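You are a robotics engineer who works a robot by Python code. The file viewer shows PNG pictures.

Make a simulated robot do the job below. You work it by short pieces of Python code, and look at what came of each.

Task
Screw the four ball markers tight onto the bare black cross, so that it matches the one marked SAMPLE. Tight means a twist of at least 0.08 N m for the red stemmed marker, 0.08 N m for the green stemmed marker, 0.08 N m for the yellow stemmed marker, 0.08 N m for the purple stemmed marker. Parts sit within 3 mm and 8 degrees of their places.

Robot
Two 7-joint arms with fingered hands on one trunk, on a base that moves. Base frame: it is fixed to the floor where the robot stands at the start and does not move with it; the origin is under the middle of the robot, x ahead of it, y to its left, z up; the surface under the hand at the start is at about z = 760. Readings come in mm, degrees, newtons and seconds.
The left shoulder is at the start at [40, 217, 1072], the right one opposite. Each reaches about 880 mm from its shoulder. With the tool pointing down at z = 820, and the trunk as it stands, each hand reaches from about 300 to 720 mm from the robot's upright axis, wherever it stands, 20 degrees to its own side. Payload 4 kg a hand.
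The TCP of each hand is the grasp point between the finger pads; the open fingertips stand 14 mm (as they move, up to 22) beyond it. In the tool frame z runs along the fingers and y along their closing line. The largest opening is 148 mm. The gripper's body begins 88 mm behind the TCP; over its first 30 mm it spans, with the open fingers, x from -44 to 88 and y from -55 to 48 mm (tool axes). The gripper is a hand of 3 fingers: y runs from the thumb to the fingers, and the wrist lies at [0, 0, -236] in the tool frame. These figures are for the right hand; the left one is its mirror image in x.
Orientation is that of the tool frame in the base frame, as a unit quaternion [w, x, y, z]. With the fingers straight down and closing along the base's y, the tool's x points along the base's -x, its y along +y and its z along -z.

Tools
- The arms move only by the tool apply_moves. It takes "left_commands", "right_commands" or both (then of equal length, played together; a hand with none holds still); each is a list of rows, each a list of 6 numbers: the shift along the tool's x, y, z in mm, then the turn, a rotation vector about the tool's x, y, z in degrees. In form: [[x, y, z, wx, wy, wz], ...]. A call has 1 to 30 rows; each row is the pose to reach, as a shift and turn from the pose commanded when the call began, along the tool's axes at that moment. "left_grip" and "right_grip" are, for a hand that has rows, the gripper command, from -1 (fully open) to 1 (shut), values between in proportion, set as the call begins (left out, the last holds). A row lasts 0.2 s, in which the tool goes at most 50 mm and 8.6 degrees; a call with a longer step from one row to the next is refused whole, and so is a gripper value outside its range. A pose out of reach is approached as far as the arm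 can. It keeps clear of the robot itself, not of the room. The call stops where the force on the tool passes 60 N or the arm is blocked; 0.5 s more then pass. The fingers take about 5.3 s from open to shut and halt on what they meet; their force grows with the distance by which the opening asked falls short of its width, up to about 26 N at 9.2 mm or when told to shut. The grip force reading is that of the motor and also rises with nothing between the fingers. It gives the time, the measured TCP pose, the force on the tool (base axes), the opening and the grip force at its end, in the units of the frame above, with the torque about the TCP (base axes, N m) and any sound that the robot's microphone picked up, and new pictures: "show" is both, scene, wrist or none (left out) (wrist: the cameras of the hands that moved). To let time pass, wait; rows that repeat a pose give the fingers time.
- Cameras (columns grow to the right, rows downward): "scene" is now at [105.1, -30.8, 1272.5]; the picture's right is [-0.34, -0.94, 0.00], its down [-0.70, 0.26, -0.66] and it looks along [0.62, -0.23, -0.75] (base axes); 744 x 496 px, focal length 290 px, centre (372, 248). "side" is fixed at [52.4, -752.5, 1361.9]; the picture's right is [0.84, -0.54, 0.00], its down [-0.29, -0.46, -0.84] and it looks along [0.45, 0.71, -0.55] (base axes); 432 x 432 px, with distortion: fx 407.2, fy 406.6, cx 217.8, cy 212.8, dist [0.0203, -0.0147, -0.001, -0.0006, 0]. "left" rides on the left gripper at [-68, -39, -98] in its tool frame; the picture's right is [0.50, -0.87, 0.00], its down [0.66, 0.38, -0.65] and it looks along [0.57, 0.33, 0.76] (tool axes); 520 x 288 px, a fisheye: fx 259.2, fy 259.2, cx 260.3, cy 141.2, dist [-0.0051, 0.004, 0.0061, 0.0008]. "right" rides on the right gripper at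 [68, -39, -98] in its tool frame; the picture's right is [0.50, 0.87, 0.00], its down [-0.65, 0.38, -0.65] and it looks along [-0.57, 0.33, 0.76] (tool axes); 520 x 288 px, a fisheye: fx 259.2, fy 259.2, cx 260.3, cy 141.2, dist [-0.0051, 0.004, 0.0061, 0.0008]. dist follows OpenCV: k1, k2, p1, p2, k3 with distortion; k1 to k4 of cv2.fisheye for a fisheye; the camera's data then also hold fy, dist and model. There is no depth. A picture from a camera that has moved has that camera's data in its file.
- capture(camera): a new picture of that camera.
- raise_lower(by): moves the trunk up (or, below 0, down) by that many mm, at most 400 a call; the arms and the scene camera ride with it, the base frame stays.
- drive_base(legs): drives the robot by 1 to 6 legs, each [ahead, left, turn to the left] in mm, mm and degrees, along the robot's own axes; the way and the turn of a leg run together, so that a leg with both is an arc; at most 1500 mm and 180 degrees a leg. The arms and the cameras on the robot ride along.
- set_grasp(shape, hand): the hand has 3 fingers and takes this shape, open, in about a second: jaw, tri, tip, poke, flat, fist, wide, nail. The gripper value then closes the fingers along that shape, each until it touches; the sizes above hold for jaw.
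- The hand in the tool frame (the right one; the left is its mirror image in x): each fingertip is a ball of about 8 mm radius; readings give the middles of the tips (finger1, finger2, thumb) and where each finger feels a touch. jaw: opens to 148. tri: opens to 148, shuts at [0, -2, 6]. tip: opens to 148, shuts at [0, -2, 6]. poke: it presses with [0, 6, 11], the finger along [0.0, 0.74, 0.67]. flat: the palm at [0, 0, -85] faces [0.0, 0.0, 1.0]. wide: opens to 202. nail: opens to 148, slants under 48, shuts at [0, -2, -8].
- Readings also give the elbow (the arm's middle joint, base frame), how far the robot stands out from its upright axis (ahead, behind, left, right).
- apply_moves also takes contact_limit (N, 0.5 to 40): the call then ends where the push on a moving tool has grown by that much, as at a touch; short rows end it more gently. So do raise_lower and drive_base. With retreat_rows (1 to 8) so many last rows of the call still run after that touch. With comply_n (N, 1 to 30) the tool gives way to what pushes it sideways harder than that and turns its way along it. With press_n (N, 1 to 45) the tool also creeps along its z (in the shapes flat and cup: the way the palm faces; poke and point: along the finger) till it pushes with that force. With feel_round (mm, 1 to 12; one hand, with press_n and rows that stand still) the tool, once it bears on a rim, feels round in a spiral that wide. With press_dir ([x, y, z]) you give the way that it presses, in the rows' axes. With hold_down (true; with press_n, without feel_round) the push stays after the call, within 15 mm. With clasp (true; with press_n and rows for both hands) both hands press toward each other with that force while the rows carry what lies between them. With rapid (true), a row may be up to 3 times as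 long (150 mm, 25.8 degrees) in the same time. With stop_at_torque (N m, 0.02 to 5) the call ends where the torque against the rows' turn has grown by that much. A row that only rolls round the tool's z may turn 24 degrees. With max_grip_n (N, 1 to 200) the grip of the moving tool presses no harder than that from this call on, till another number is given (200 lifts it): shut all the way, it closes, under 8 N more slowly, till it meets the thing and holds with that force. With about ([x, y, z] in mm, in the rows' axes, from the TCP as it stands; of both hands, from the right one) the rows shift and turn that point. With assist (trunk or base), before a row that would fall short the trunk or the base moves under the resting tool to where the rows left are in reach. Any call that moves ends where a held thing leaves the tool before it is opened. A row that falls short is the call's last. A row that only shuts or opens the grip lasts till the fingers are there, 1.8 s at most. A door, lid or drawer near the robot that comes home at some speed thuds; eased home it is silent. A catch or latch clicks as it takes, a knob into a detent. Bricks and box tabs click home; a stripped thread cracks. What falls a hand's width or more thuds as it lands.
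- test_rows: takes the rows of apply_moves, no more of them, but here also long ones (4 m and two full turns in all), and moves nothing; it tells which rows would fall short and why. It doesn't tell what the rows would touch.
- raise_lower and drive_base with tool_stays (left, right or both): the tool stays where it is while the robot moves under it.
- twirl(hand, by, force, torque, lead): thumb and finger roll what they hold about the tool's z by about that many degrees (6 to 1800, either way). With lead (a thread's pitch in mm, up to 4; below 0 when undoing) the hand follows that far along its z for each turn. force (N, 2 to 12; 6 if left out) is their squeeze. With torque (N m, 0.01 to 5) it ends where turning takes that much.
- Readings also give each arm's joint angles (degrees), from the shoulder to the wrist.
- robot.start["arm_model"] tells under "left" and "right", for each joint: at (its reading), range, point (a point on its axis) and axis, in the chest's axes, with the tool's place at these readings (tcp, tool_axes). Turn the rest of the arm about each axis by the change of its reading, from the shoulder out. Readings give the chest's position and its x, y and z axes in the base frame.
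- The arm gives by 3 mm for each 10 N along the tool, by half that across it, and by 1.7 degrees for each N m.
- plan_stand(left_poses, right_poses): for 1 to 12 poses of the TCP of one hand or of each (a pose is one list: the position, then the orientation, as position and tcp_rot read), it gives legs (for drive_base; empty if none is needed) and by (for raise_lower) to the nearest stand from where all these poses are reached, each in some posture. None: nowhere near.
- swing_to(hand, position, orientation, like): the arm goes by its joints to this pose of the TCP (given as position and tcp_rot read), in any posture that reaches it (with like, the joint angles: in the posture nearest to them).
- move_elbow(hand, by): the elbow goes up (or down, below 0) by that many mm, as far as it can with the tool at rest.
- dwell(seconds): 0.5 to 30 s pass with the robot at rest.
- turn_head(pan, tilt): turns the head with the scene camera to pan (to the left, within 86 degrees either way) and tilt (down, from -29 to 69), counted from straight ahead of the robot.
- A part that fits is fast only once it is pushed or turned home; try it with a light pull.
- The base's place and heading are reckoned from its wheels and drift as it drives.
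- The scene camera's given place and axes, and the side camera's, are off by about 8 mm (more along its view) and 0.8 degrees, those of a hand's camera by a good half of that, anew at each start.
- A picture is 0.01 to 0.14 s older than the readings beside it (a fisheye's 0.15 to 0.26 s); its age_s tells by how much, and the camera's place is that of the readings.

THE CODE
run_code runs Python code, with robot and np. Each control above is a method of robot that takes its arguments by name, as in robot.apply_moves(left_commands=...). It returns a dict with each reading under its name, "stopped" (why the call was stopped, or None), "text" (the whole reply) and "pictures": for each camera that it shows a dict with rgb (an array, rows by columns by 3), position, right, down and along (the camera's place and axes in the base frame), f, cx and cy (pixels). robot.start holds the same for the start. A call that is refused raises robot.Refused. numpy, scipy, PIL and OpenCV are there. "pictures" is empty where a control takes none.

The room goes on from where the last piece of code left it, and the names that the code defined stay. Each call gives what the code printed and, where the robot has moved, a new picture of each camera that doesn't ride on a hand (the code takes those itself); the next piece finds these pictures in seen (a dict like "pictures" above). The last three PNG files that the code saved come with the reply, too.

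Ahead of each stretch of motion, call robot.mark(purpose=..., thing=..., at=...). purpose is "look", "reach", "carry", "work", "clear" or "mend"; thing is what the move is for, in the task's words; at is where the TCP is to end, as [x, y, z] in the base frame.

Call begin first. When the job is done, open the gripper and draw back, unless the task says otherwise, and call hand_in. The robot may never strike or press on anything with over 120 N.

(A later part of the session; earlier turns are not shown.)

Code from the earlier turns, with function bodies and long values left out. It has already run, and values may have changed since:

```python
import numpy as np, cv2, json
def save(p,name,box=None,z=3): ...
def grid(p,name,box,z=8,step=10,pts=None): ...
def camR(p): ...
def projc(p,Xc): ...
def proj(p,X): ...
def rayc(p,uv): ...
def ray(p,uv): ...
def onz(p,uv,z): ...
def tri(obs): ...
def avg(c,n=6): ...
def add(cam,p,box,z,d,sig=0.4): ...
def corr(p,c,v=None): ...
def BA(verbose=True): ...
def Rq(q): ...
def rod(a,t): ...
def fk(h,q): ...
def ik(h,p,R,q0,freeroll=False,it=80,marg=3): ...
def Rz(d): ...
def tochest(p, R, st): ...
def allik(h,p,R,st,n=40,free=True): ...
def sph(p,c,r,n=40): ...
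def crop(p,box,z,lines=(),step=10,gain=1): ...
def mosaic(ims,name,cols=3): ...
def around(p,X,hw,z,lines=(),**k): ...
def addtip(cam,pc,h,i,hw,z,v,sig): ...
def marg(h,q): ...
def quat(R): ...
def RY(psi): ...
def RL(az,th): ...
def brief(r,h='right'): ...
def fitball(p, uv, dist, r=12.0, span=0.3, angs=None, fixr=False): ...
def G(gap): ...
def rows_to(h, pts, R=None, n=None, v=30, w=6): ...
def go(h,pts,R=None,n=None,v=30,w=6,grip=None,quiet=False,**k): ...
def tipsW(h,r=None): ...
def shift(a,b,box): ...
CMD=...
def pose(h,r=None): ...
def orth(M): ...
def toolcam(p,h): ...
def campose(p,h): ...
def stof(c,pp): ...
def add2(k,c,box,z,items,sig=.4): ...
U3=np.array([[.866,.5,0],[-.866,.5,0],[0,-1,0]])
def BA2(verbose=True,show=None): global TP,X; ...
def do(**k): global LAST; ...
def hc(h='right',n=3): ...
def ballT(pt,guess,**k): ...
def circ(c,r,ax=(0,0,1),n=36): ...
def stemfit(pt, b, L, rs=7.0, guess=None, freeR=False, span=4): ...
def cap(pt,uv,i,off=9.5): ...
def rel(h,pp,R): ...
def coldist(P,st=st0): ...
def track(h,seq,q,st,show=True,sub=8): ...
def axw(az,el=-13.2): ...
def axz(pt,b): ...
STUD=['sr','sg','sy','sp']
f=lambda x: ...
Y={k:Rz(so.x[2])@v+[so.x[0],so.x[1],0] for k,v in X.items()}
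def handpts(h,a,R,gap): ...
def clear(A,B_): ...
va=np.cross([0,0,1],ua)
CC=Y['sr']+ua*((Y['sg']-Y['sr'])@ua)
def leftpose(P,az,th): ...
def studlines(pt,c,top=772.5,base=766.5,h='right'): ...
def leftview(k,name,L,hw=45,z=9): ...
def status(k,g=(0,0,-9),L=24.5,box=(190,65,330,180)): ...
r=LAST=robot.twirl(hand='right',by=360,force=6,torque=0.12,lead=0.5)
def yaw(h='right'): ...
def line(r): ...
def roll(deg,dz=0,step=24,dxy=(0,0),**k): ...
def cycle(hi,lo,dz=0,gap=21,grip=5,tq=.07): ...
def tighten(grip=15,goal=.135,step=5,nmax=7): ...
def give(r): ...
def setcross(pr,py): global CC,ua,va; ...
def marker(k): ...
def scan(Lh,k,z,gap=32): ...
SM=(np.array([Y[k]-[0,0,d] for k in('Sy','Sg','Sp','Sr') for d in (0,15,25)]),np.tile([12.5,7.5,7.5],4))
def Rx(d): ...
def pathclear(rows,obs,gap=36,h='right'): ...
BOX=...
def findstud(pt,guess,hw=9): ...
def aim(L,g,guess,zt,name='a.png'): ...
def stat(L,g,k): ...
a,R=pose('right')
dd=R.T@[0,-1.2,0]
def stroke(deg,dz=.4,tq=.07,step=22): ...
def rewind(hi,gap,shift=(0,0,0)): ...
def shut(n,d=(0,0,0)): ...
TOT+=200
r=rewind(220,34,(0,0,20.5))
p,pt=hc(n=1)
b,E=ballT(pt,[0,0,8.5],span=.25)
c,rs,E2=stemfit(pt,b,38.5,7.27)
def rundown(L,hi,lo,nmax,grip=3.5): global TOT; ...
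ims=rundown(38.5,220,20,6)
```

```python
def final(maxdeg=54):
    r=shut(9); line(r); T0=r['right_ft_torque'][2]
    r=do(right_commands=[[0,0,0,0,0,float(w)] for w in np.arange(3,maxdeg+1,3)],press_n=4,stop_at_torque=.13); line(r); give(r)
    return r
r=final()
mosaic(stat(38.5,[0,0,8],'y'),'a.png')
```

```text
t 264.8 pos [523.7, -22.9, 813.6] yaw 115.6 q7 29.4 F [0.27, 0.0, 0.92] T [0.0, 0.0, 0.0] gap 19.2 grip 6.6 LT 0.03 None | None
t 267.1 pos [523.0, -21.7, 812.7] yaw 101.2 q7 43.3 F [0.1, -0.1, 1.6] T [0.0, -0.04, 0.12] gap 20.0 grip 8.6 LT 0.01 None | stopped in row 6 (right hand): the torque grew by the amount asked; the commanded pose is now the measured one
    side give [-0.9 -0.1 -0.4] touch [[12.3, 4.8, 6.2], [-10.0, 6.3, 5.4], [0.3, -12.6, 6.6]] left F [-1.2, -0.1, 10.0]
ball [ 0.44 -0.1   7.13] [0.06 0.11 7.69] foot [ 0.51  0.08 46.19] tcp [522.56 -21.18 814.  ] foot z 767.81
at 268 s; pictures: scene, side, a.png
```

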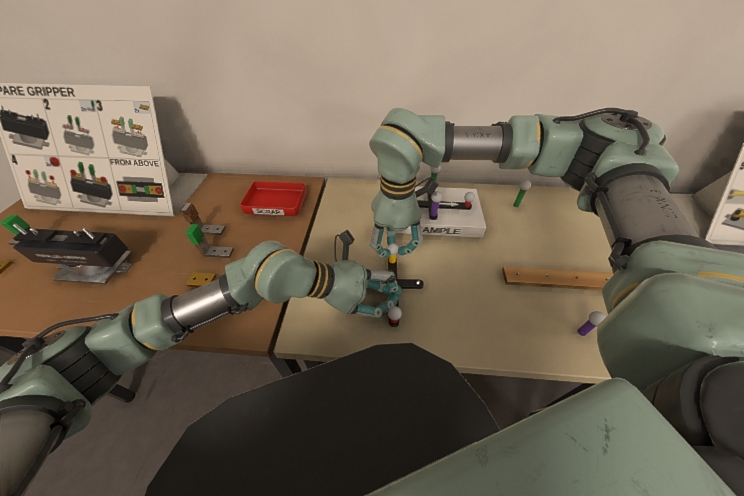

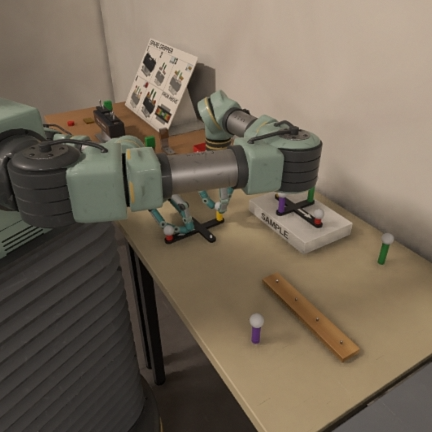

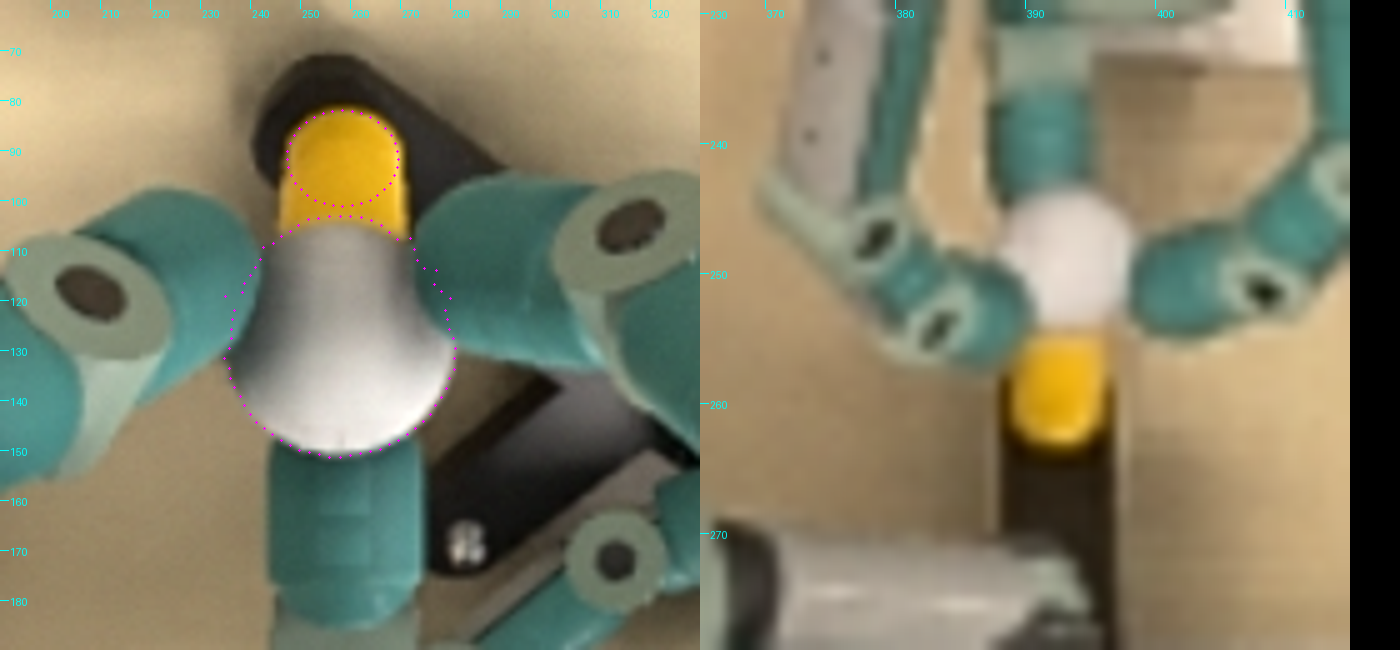

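```python
def snug(n=4,goal=.135,step=3.5):
    Ts=[]
    for i in range(n):
        r=do(right_commands=[[0,0,0,0,0,step]]); line(r); Ts.append(r['right_ft_torque'][2])
        gv=np.cross(U3,np.array(r['right_fingertips']))[:,2]; print('   ',gv)
        if r['stopped'] or r.get('heard') or np.abs(gv).max()>3.5 or Ts[-1]>goal+.035 or (len(Ts)>1 and np.mean(Ts[-2:])>=goal): break
    return Ts
Ts=snug()
robot.mark(purpose='clear',thing='yellow stemmed marker',at=[523,-22,850])
r=do(right_commands=[[0]*6],right_grip=G(36)); line(r)
```

```text
t 270.1 pos [523.2, -22.2, 813.0] yaw 97.7 q7 46.4 F [1.5, -0.6, 1.2] T [0.04, 0.0, 0.18] gap 19.6 grip 9.3 LT -0.01 None | None
    [-0.02 -0.73 -0.4 ]
t 271.4 pos [522.8, -22.2, 812.6] yaw 97.5 q7 46.7 F [0.28, 0.43, 0.44] T [0.02, -0.01, -0.02] gap 34.4 grip 0.1 LT -0.01 None | None
at 271 s; pictures: scene, side
```

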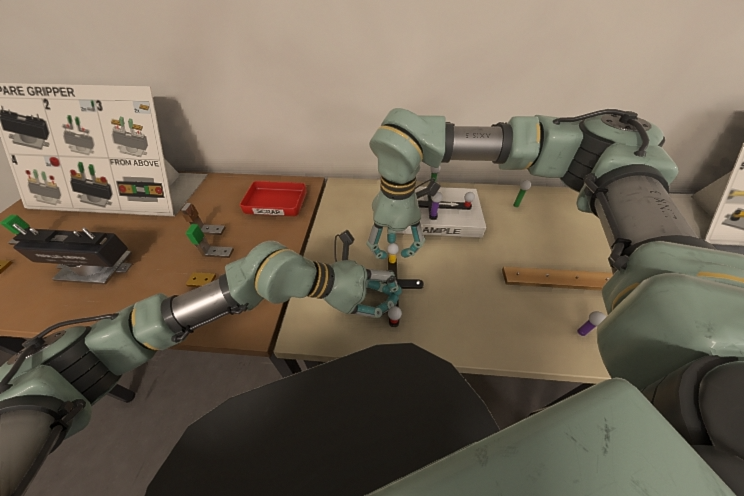

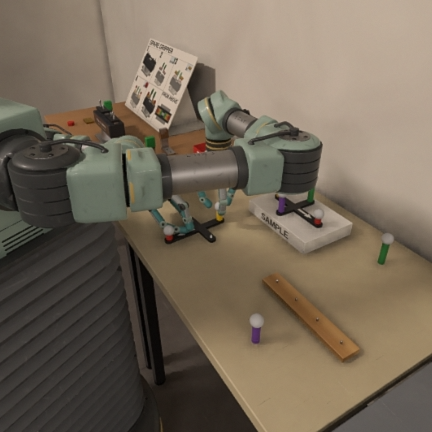

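```python
a,R=pose('right'); Lh=handpts('left',*pose('left',LAST),4)
tg=Y['g']+[0,0,34]
rows=rows_to('right',[a+[0,0,55],[560,-170,905],tg+[-15,10,50],tg],RY(95),n=15); rows.append(rows[-1])
cl=pathclear(rows,[Lh,SM]); print(cl); assert min(cl)>8
print(robot.test_rows(right_commands=[rows[7],rows[-1],rel('right',Y['g']+[0,0,-30],RY(95))])['text'])
robot.mark(purpose='reach',thing='green stemmed marker',at=[735,-354,800])
r=do(right_commands=rows,right_grip=G(38)); line(r); print(r['right_joint angles'],r['chest position'])
p,pt=hc(n=2); b,E=ballT(pt,[0,0,34],span=.3); c,rs,E2=stemfit(pt,b,66.5,7.27); a,R=pose('right'); print(b,axz(pt,b),c,a+R@b)
crop(pt,(150,10,370,190),5,[E,E2],gain=1.2).save('a.png')
```

```text
[15, 27, 53, 61, 49, 48, 61, 71, 67, 77, 83, 91, 98, 102, 102, 102]
every row is in reach
right fingertips at the last pose, as now bent (base frame): [[722.0, -379.0, 791.0], [718.0, -334.0, 791.0], [759.0, -353.0, 791.0]]
t 277.6 pos [732.8, -354.5, 861.5] yaw 94.5 q7 -30.2 F [0.5, 0.9, 1.3] T [-0.02, -0.02, 0.0] gap 36.4 grip 0.0 LT 0.0 None | None
[97.5, 56.6, -99.8, 43.5, -120.2, 110.0, -30.2] [11.9, -14.3, 1070.5]
[-2.16 -3.03 36.29] [-1.63 -3.29 35.34] [ -2.08  -3.35 102.79] [ 738.27 -351.24  823.73]
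at 278 s; pictures: scene, side, a.png
```

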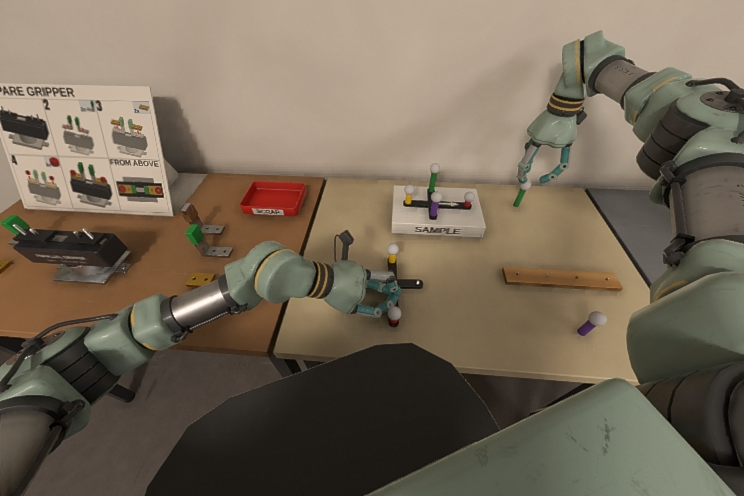

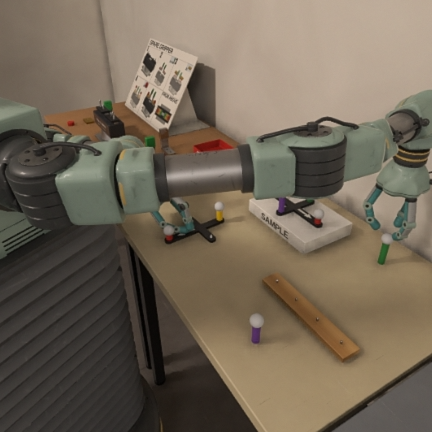

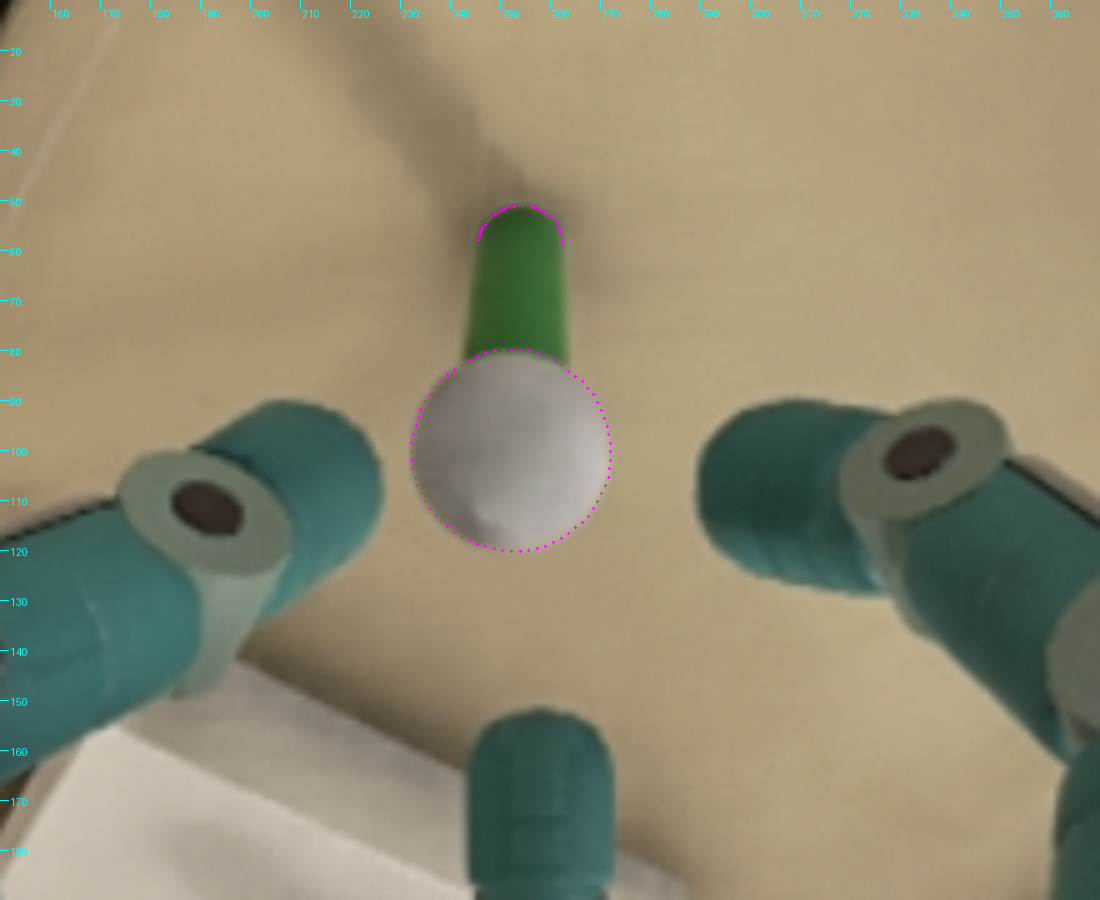

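```python
def sync(p,h='right'):
    a1,R1=pose(h,LAST); a2,R2=campose(p,h); CMD[h]=[(a1+2*a2)/3,orth(R1+R2)]
sync(p); a,R=pose('right'); Bw=a+R@np.array([-2.1,-3.15,36.2]); print(Bw)
r=go('right',[Bw+[0,0,27],Bw+[0,0,10],Bw+[0,0,-12.5]],RY(95),n=7,quiet=True); line(r)
p,pt=hc(n=1); b,E=ballT(pt,[0,0,-12.5],span=.25); c,rs,E2=stemfit(pt,b,66.5,7.27); print(b,axz(pt,b),c)
assert np.linalg.norm(b[:2])<3.5
if np.linalg.norm(b[:2])>1.2:
    do(right_commands=[[b[0],b[1],0,0,0,0]]*2,right_grip=G(24)); b=np.zeros(3)
r=shut(6,(b[0]*.7,b[1]*.7,0)); line(r); give(r)
p,pt=hc(n=1); b,E=ballT(pt,[0,0,-13.5],span=.2); b=axz(pt,b); c,rs,E2=stemfit(pt,b,66.5,7.27); print(b,c)
crop(pt,(170,50,350,200),6,[E,E2],gain=1.2).save('a.png')
S=corr(avg('scene',1),'scene'); around(S,CC,45,12,[proj(S,[Y[k] for k in STUD])],gain=1.3).save('b.png')
```

```text
[ 736.21 -352.47  826.07]
t 281.7 pos [736.1, -350.6, 812.8] yaw 94.9 q7 -27.3 F [-0.2, 0.0, 0.5] T [0.0, 0.0, -0.01] gap 36.4 grip 0.0 LT 0.01 None | None
[  0.89   0.78 -11.49] [  0.56   0.98 -11.07] [ 0.94  0.8  55.01]
t 283.6 pos [735.2, -353.0, 812.8] yaw 94.9 q7 -27.4 F [-0.8, 0.1, -1.0] T [-0.03, -0.01, 0.02] gap 9.4 grip 5.9 LT -0.05 None | None
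    side give [1.8 0.3 0.6] touch [[6.9, 4.8, 6.0], [-5.4, 3.8, 6.2], [0.7, -6.2, 5.4]] left F [-0.6, 0.9, 9.7]
[  0.99   1.71 -14.77] [ 0.61  0.66 51.73]
at 284 s; pictures: scene, side, a.png, b.png
```

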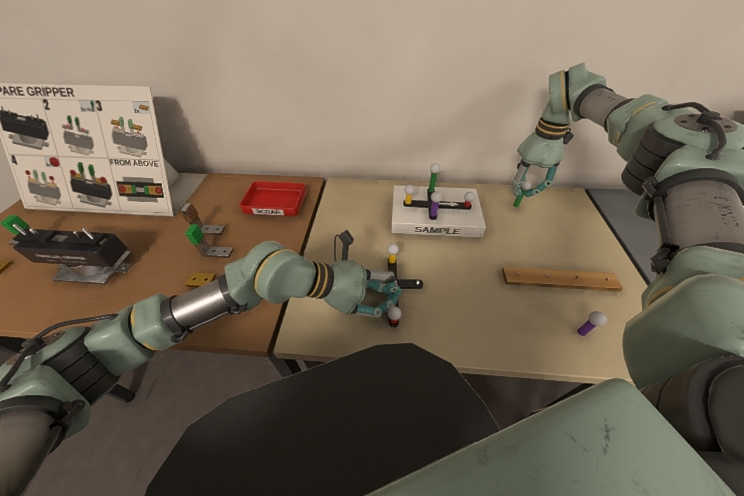

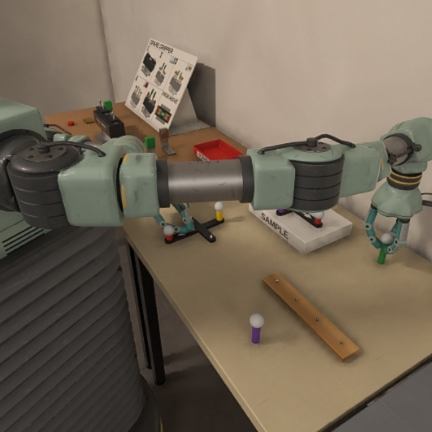

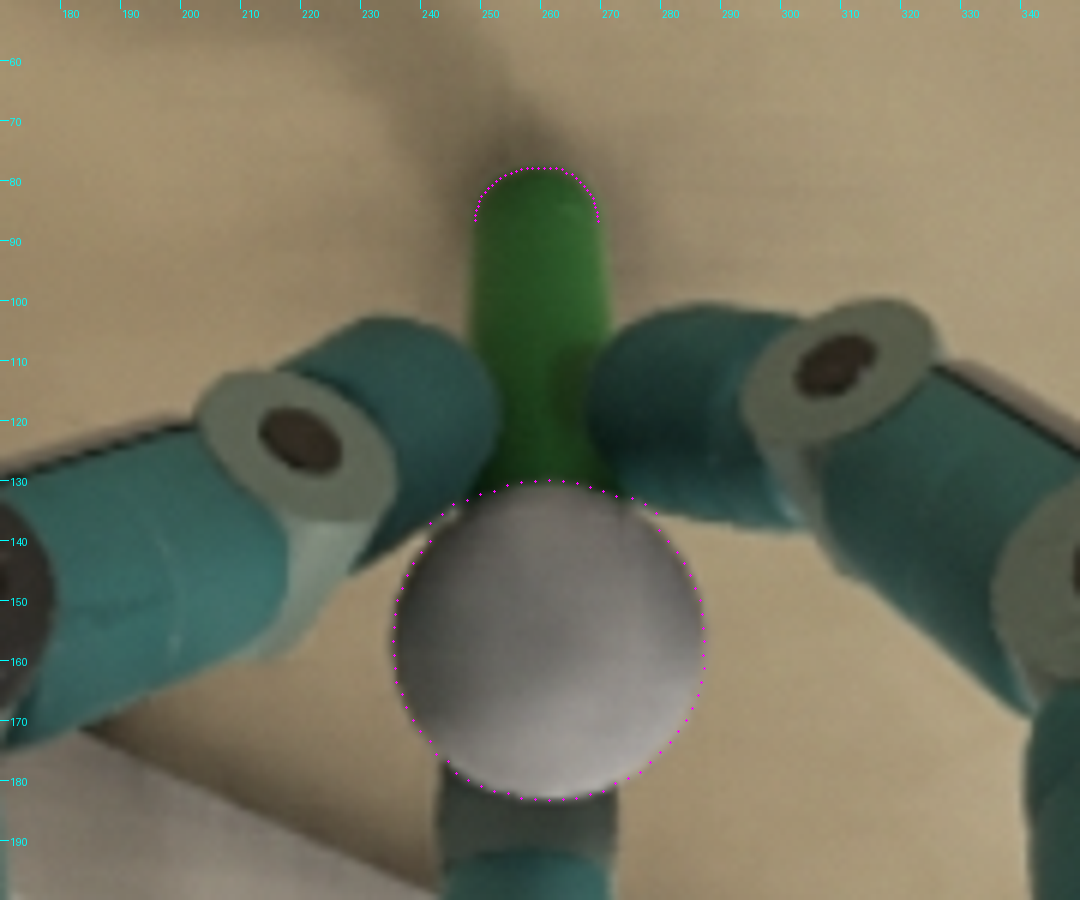

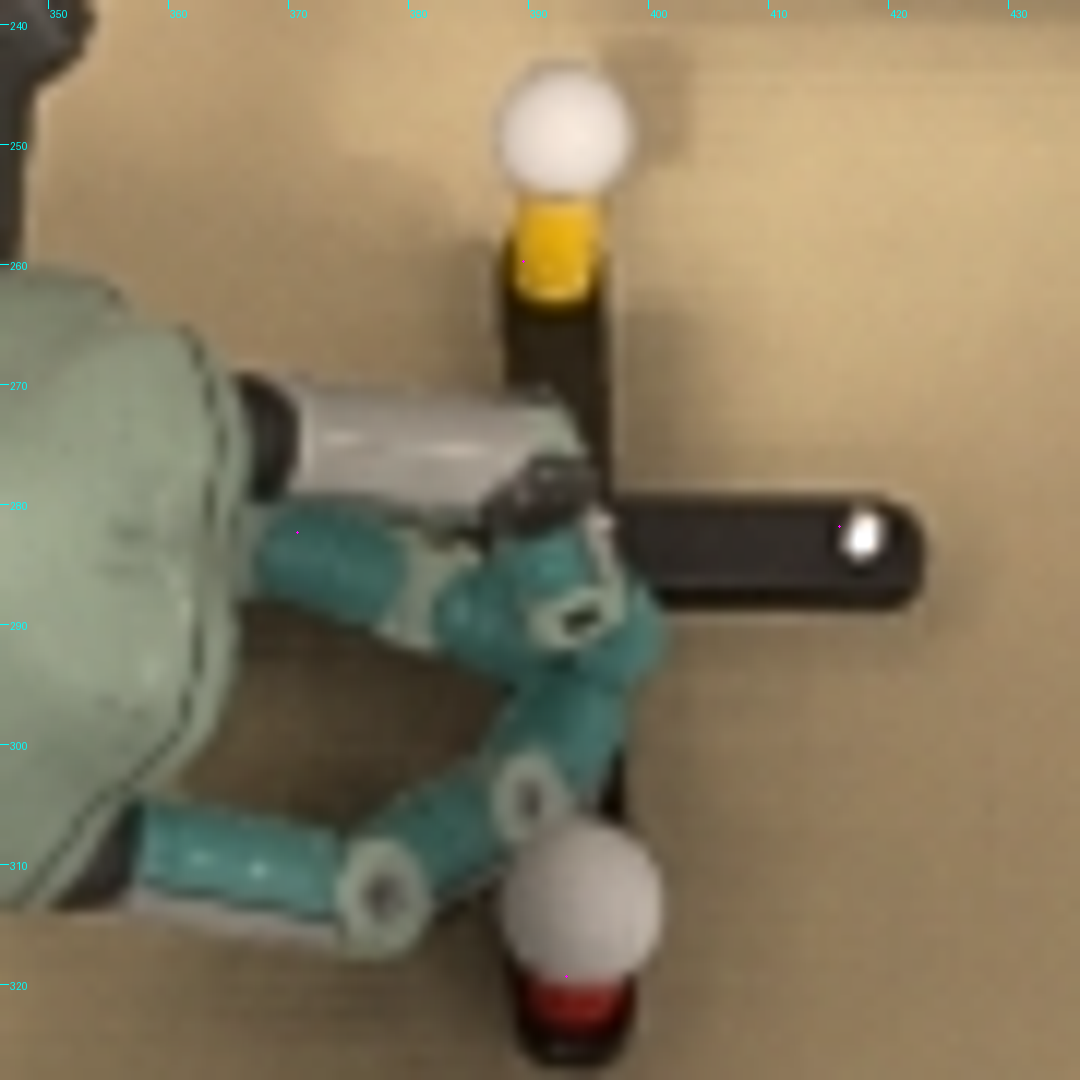

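```python
print(onz(S,(417.8,282.6),771)); setcross(np.array([378,-25,0.]),np.array([523,-22,0.]))
Lh=handpts('left',*pose('left',LAST),4); print(scan(Lh,'g',821,21),scan(Lh,'g',842,33),min(scan(Lh,'g',821,34)),min(scan(marker('y'),'g',821,34)))
def carry_rows(pts,dyaw,n):
    rows=rows_to('right',pts,None,n=n); t=np.arange(1,n+1)/n; e=.8*t+.2*(3*t*t-2*t**3)
    for w,x in zip(rows,e): w[5]=float(-dyaw*x)
    return rows+[rows[-1]]
a,R=pose('right'); tg=np.r_[Y['sg'][:2],842]
rr=carry_rows([a+[-10,0,50],[570,-270,865],tg+[15,-30,25],tg],190,25)
cl=pathclear(rr,[Lh,SM,BOX,marker('y')],12); print(cl); assert min(cl)>8
xs=[handpts('right',a+R@np.array(w[:3]),R@Rz(w[5]),12) for w in rr]; xm=max((q[0][:,0]+q[1]).max() for q in xs); print(xm); assert xm<822
robot.mark(purpose='carry',thing='green stemmed marker',at=[464,-75,822])
r=do(right_commands=rr); line(r); print(r['right_joint angles'])
p,pt=hc(n=1); zt=(2*campose(p,'right')[0][2]+r['right_position'][2]+842)/4
d=aim(66.5,[0,0,-14],proj(pt,np.array([0,0,zt-770.75]))[0]-[0,1],zt)
```

```text
[463.85 -75.5  771.  ]
cross [463.   -23.24 767.  ] 1.1852608186223965 {'sr': array([378.02, -25.  , 770.5 ]), 'sg': array([464.07, -75.23, 770.5 ]), 'sy': array([522.98, -22.  , 770.5 ]), 'sp': array([462.13,  18.75, 770.5 ])}
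[23, 30, 25, 17, 11, 8, 10, 16, 23, 30, 25, 17, 11, 8, 10, 16, 23, 30, 25] [31, 38, 31, 22, 15, 12, 15, 22, 31, 38, 31, 22, 15, 12, 15, 22, 31, 38, 31] 3 22
[97, 101, 104, 104, 101, 88, 78, 71, 69, 68, 65, 67, 68, 74, 81, 86, 82, 84, 91, 86, 73, 63, 55, 45, 33, 33]
813.357519957714
t 290.0 pos [461.3, -73.7, 840.6] yaw 284.9 q7 -127.9 F [-0.3, 0.9, -0.5] T [0.01, 0.01, -0.01] gap 9.2 grip 6.3 LT 0.01 None | None
[103.5, 52.3, -106.0, 126.8, -116.5, 97.1, -127.9]
ball [  0.87   1.5  -14.36] foot [ 0.58  0.88 52.14] stud px [259.19  77.31] (np.float64(5.375), np.float64(4.875)) stud [-0.89  1.   70.25] offset [-1.47  0.12 18.11] tcp [462.83 -74.74 840.7 ]
at 290 s; pictures: scene, side, a.png
```

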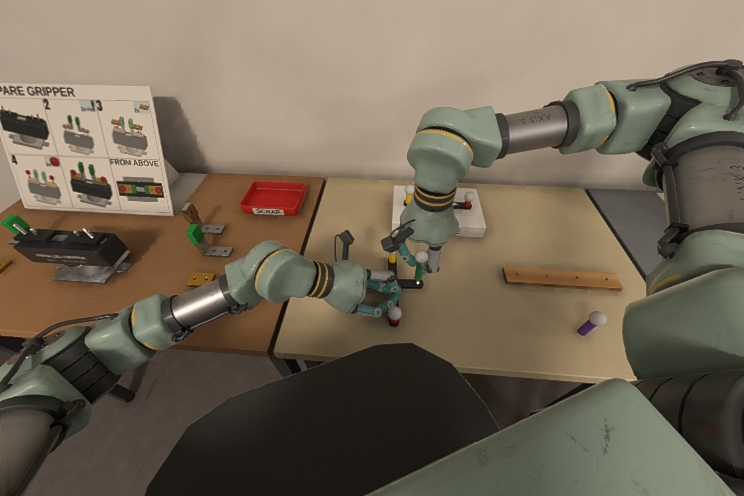

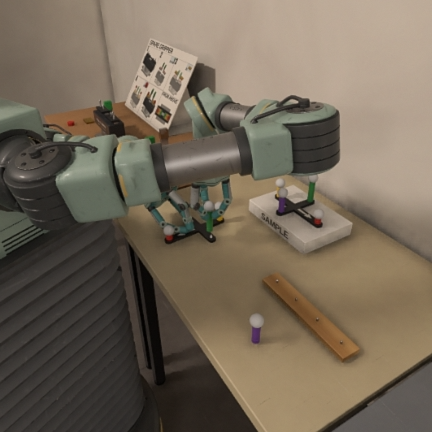

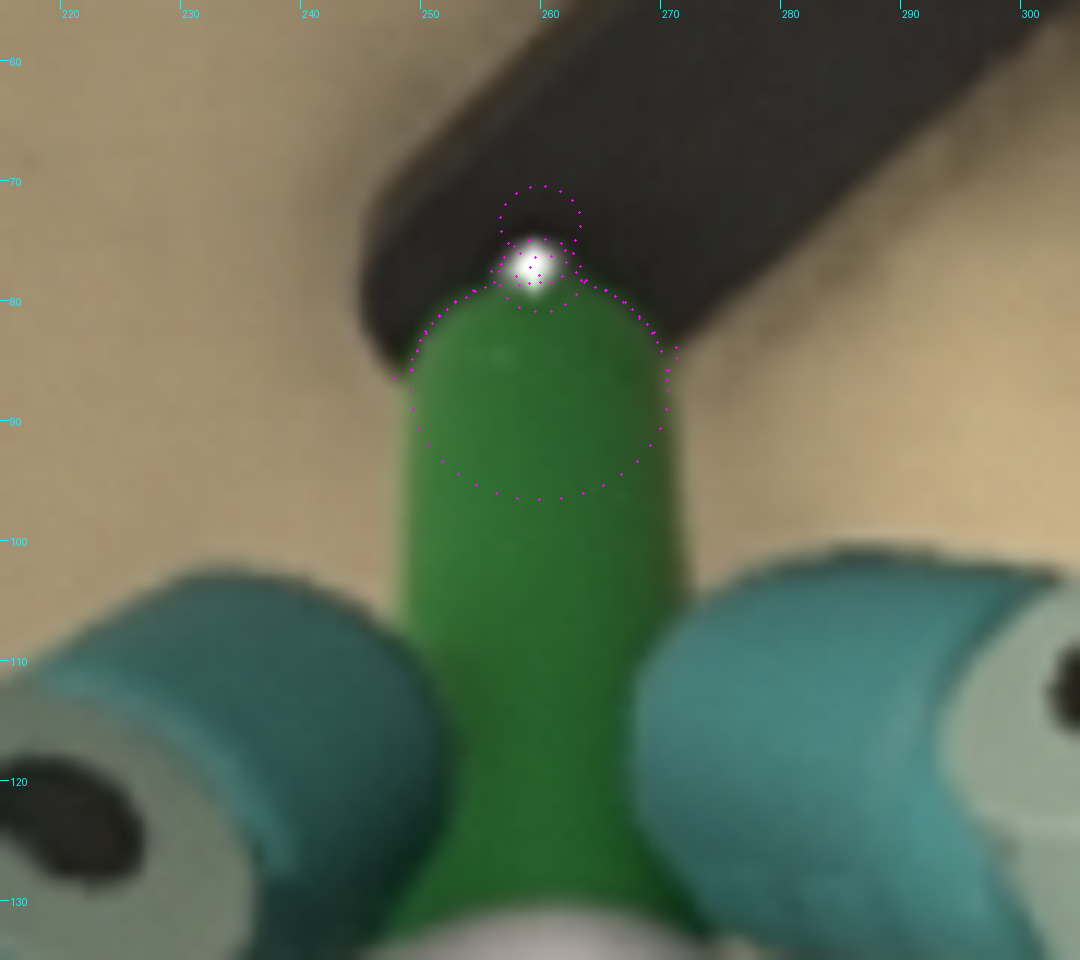

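```python
a,R=pose('right')
def armoutline(sT,dirw,zt):
    u=R.T@dirw; v=np.cross([0,0,1],u); o=np.r_[sT[:2],zt-767]
    pts=[o+u*t+v*sg*9 for t in np.arange(-25,5,2.5) for sg in(-1,1)]+[o+u*9+v*t for t in np.arange(-4,4.1,2)]
    return np.array(pts)
def rimstud(pt,uv,zt):
    w=onz(pt,uv,zt-767); dv=(w-pt['position'])[:2]; return np.r_[w[:2]+dv/np.linalg.norm(dv)*2.1,w[2]]
p,pt=hc(n=3); sT=rimstud(pt,(259.4,74.8),zt); print(sT)
i1=crop(pt,(230,50,300,100),12,[proj(pt,armoutline(sT,-va,zt)),proj(pt,circ(sT,2.5,n=12))],gain=2.6)
plc=corr(avg('left',2),'left'); S={c:corr(avg(c,2),c) for c in('scene','side')}
vl=lambda c:np.array([c+[0,0,z] for z in range(-4,60,6)])
sL=onz(plc,findstud(plc,proj(plc,Y['sg'])[0],10)[0],770.75); print(sL)
i2=around(plc,Y['sg']+[0,0,15],30,10,[proj(plc,vl(sL))],gain=1.5)
mosaic([i1,i2]+[around(S[c],Y['sg']+[0,0,20],20,15,gain=1.5) for c in S],'a.png',2)
```

```text
[-2.43  2.02 74.  ]
[465.95 -74.77 770.75]
at 293 s; pictures: a.png
```

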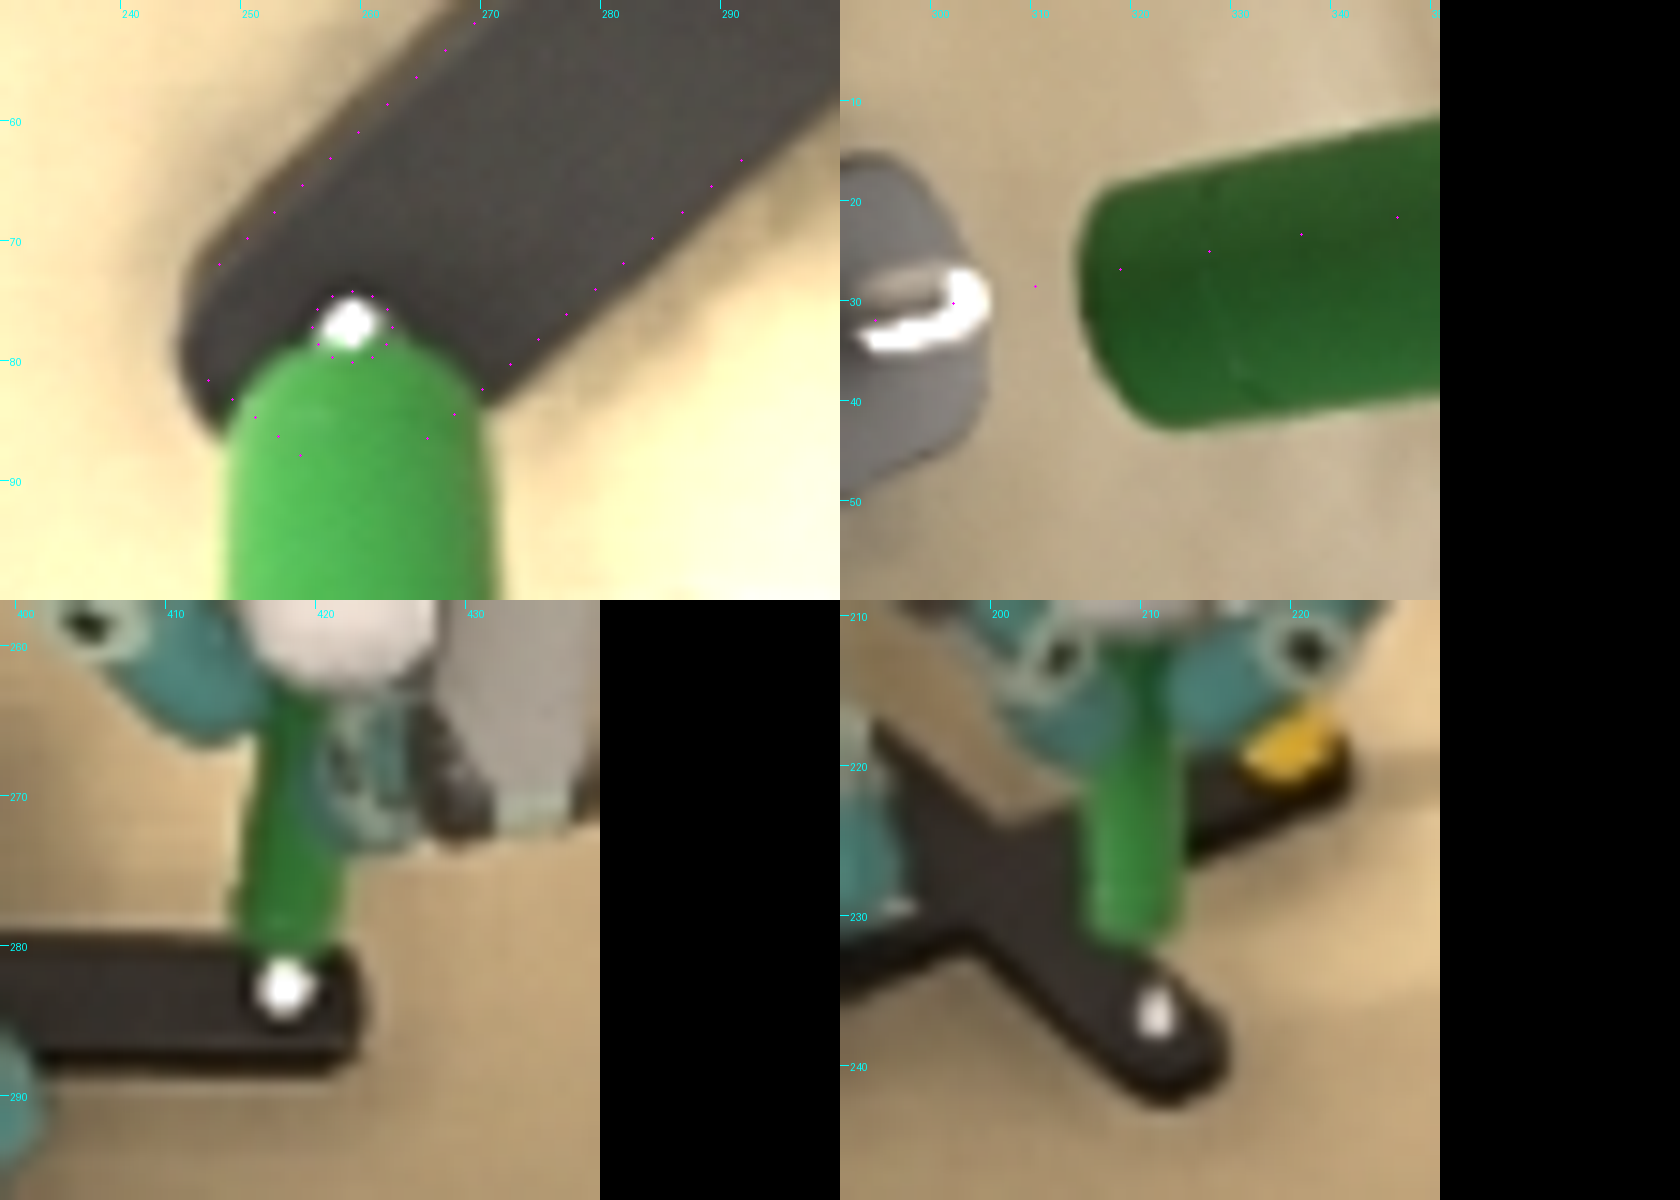

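```python
r=do(right_commands=[[-2.9,1.15,1.5,0,0,0],[-2.9,1.15,3,0,0,0]]); line(r); zt-=3
def lookg():
    p,pt=hc(n=2); b,E=ballT(pt,[0,0,-14],span=.2); b=axz(pt,b); c,rs,E2=stemfit(pt,b,66.5,7.27); print(b,c,campose(p,'right')[0])
    i1=crop(pt,(230,50,300,100),12,[proj(pt,armoutline(c,-va,zt)),proj(pt,circ(np.r_[c[:2],zt-767],2.5,n=12)),proj(pt,circ(c,7.27))],gain=2.2)
    plc=corr(avg('left',1),'left'); sL=onz(plc,(299,31),770.75)
    i2=around(plc,Y['sg']+[0,0,15],30,10,[proj(plc,vl(sL)),proj(plc,circ(np.r_[sL[:2],zt-c[2]],7.2))],gain=1.5)
    mosaic([i1,i2],'a.png',2)
lookg()
```

```text
t 296.9 pos [466.7, -77.4, 837.8] yaw 284.8 q7 -128.7 F [0.9, -0.5, 0.0] T [-0.02, 0.02, 0.04] gap 9.3 grip 6.1 LT 0.0 None | None
[  0.78   1.35 -14.47] [ 0.77  1.1  52.03] [465.19 -76.78 836.72]
at 297 s; pictures: scene, side, a.png
```

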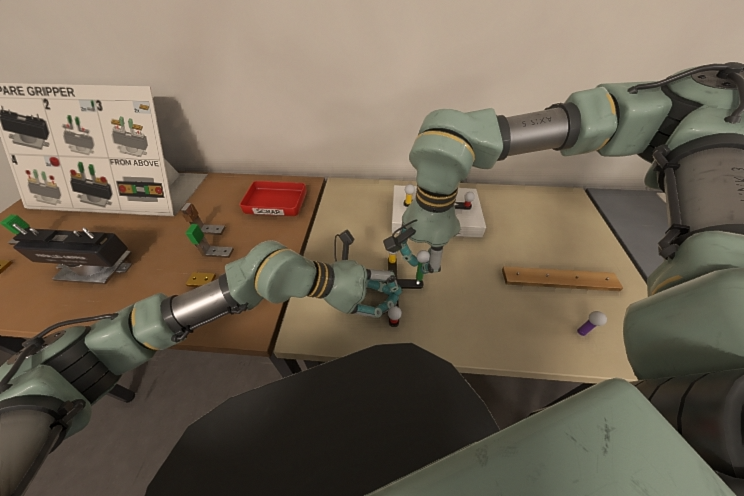

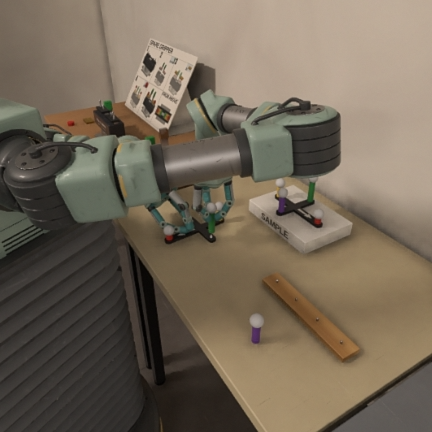

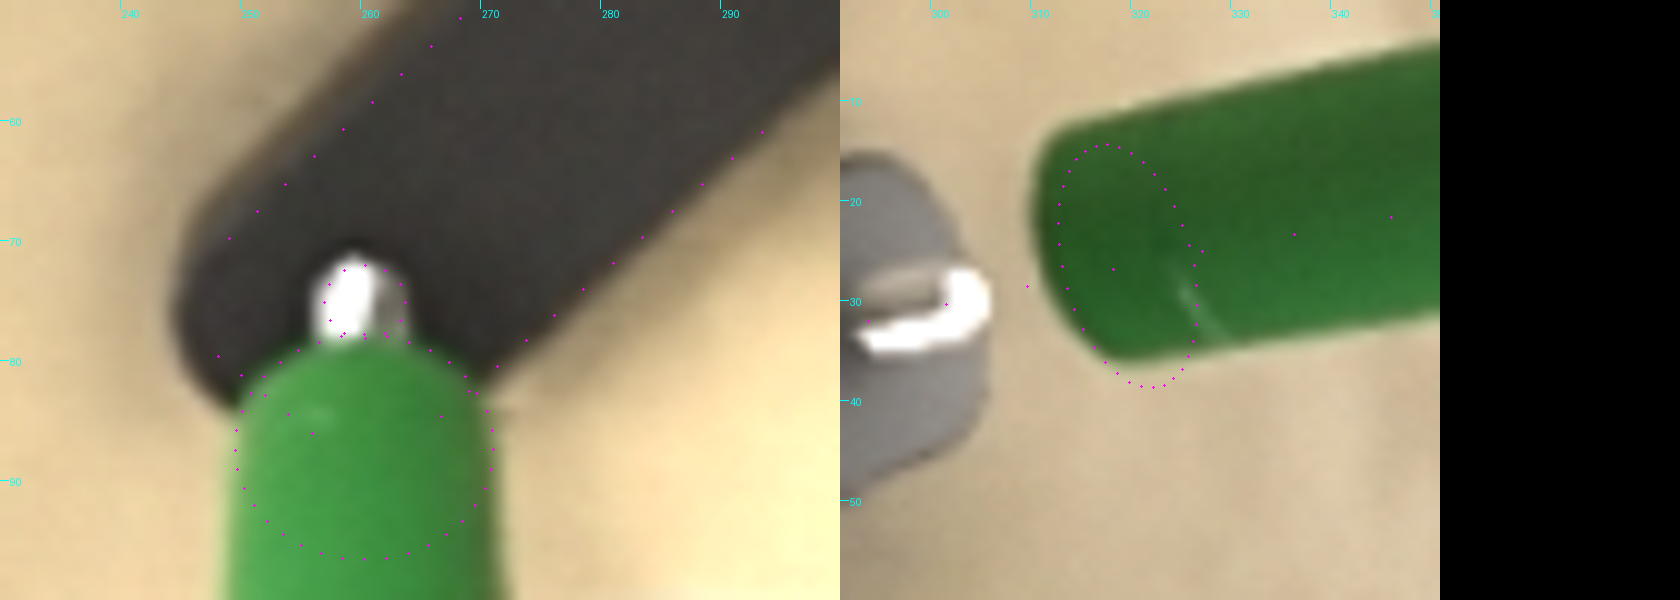

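```python
r=do(right_commands=[[1.1,-.8,3,0,0,0],[1.1,-.8,6,0,0,0],[1.1,-.8,7.5,0,0,0]]); line(r); zt-=8
lookg()
```

```text
t 300.2 pos [465.2, -77.5, 829.2] yaw 284.8 q7 -127.9 F [-0.6, 1.0, -0.6] T [0.01, 0.01, 0.0] gap 9.3 grip 5.6 LT 0.04 None | None
[  0.79   1.37 -14.47] [ 0.8   1.   52.03] [464.   -76.81 829.84]
at 301 s; pictures: scene, side, a.png
```

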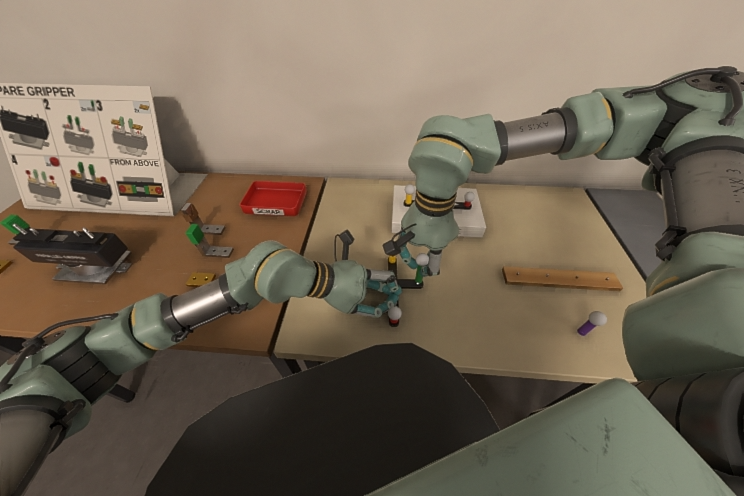

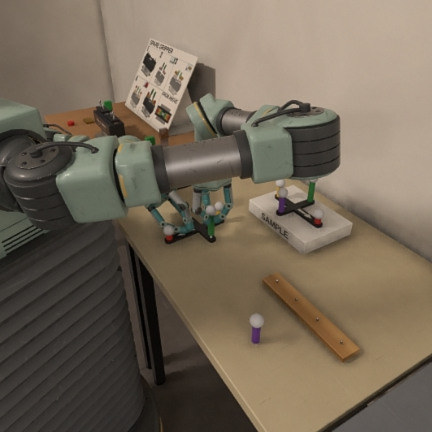

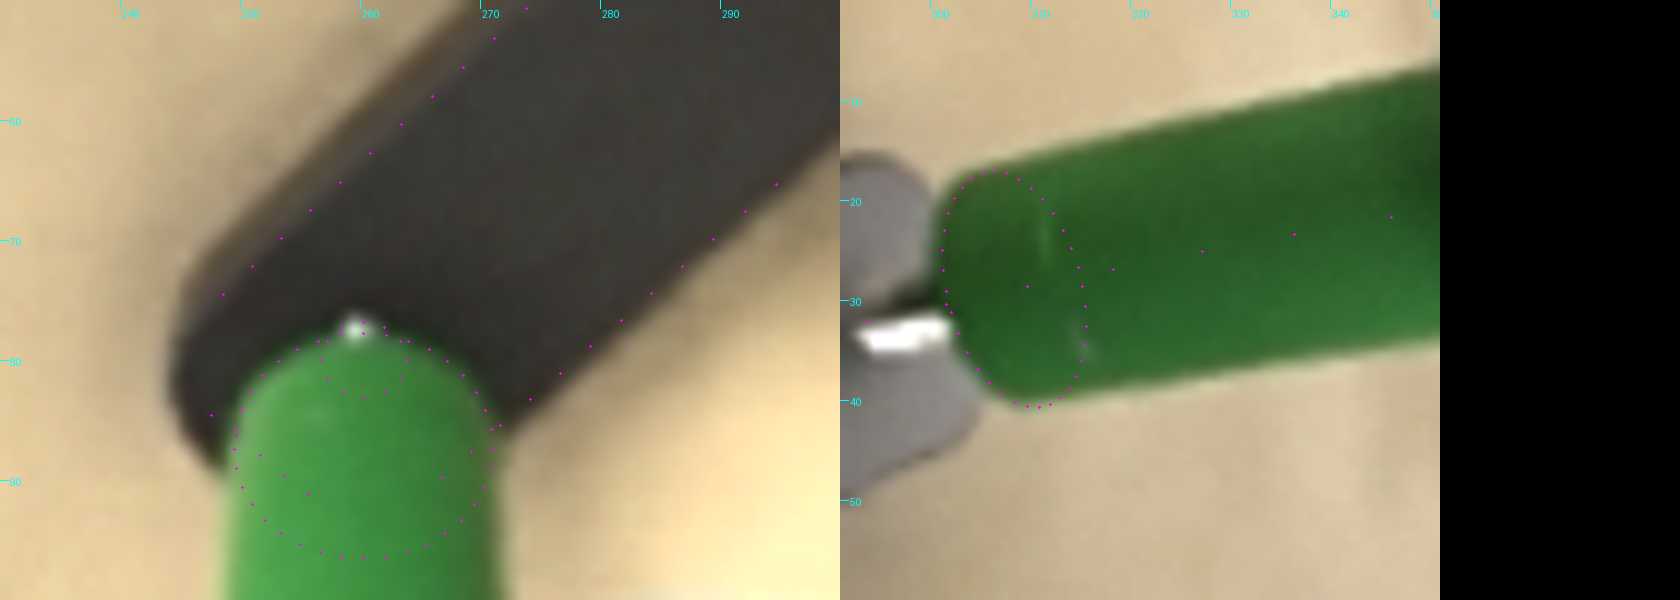

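```python
r=do(right_commands=[[.2,-.3,float(z),0,0,0] for z in [1.2,2.4,3.6,4.8,6]],contact_limit=2.5); line(r)
r=do(right_commands=[[0]*6]*4,press_n=3); line(r)
zt=r['right_position'][2]; lookg()
```

```text
t 304.5 pos [463.6, -78.2, 823.2] yaw 284.8 q7 -127.2 F [0.9, -0.2, 0.7] T [-0.06, -0.01, 0.03] gap 9.2 grip 6.3 LT -0.04 None | stopped in row 5 (right hand): the force on the tool changed by as much as was asked; the commanded pose now lies on the row's line, as far along as the tool got
t 305.6 pos [463.4, -78.4, 822.7] yaw 284.8 q7 -127.1 F [1.13, -0.18, 2.02] T [-0.01, -0.01, 0.0] gap 9.4 grip 6.2 LT -0.02 None | None
[  0.94   1.62 -15.06] [ 0.63  1.57 51.44] [462.96 -77.78 822.49]
at 306 s; pictures: scene, side, a.png
```

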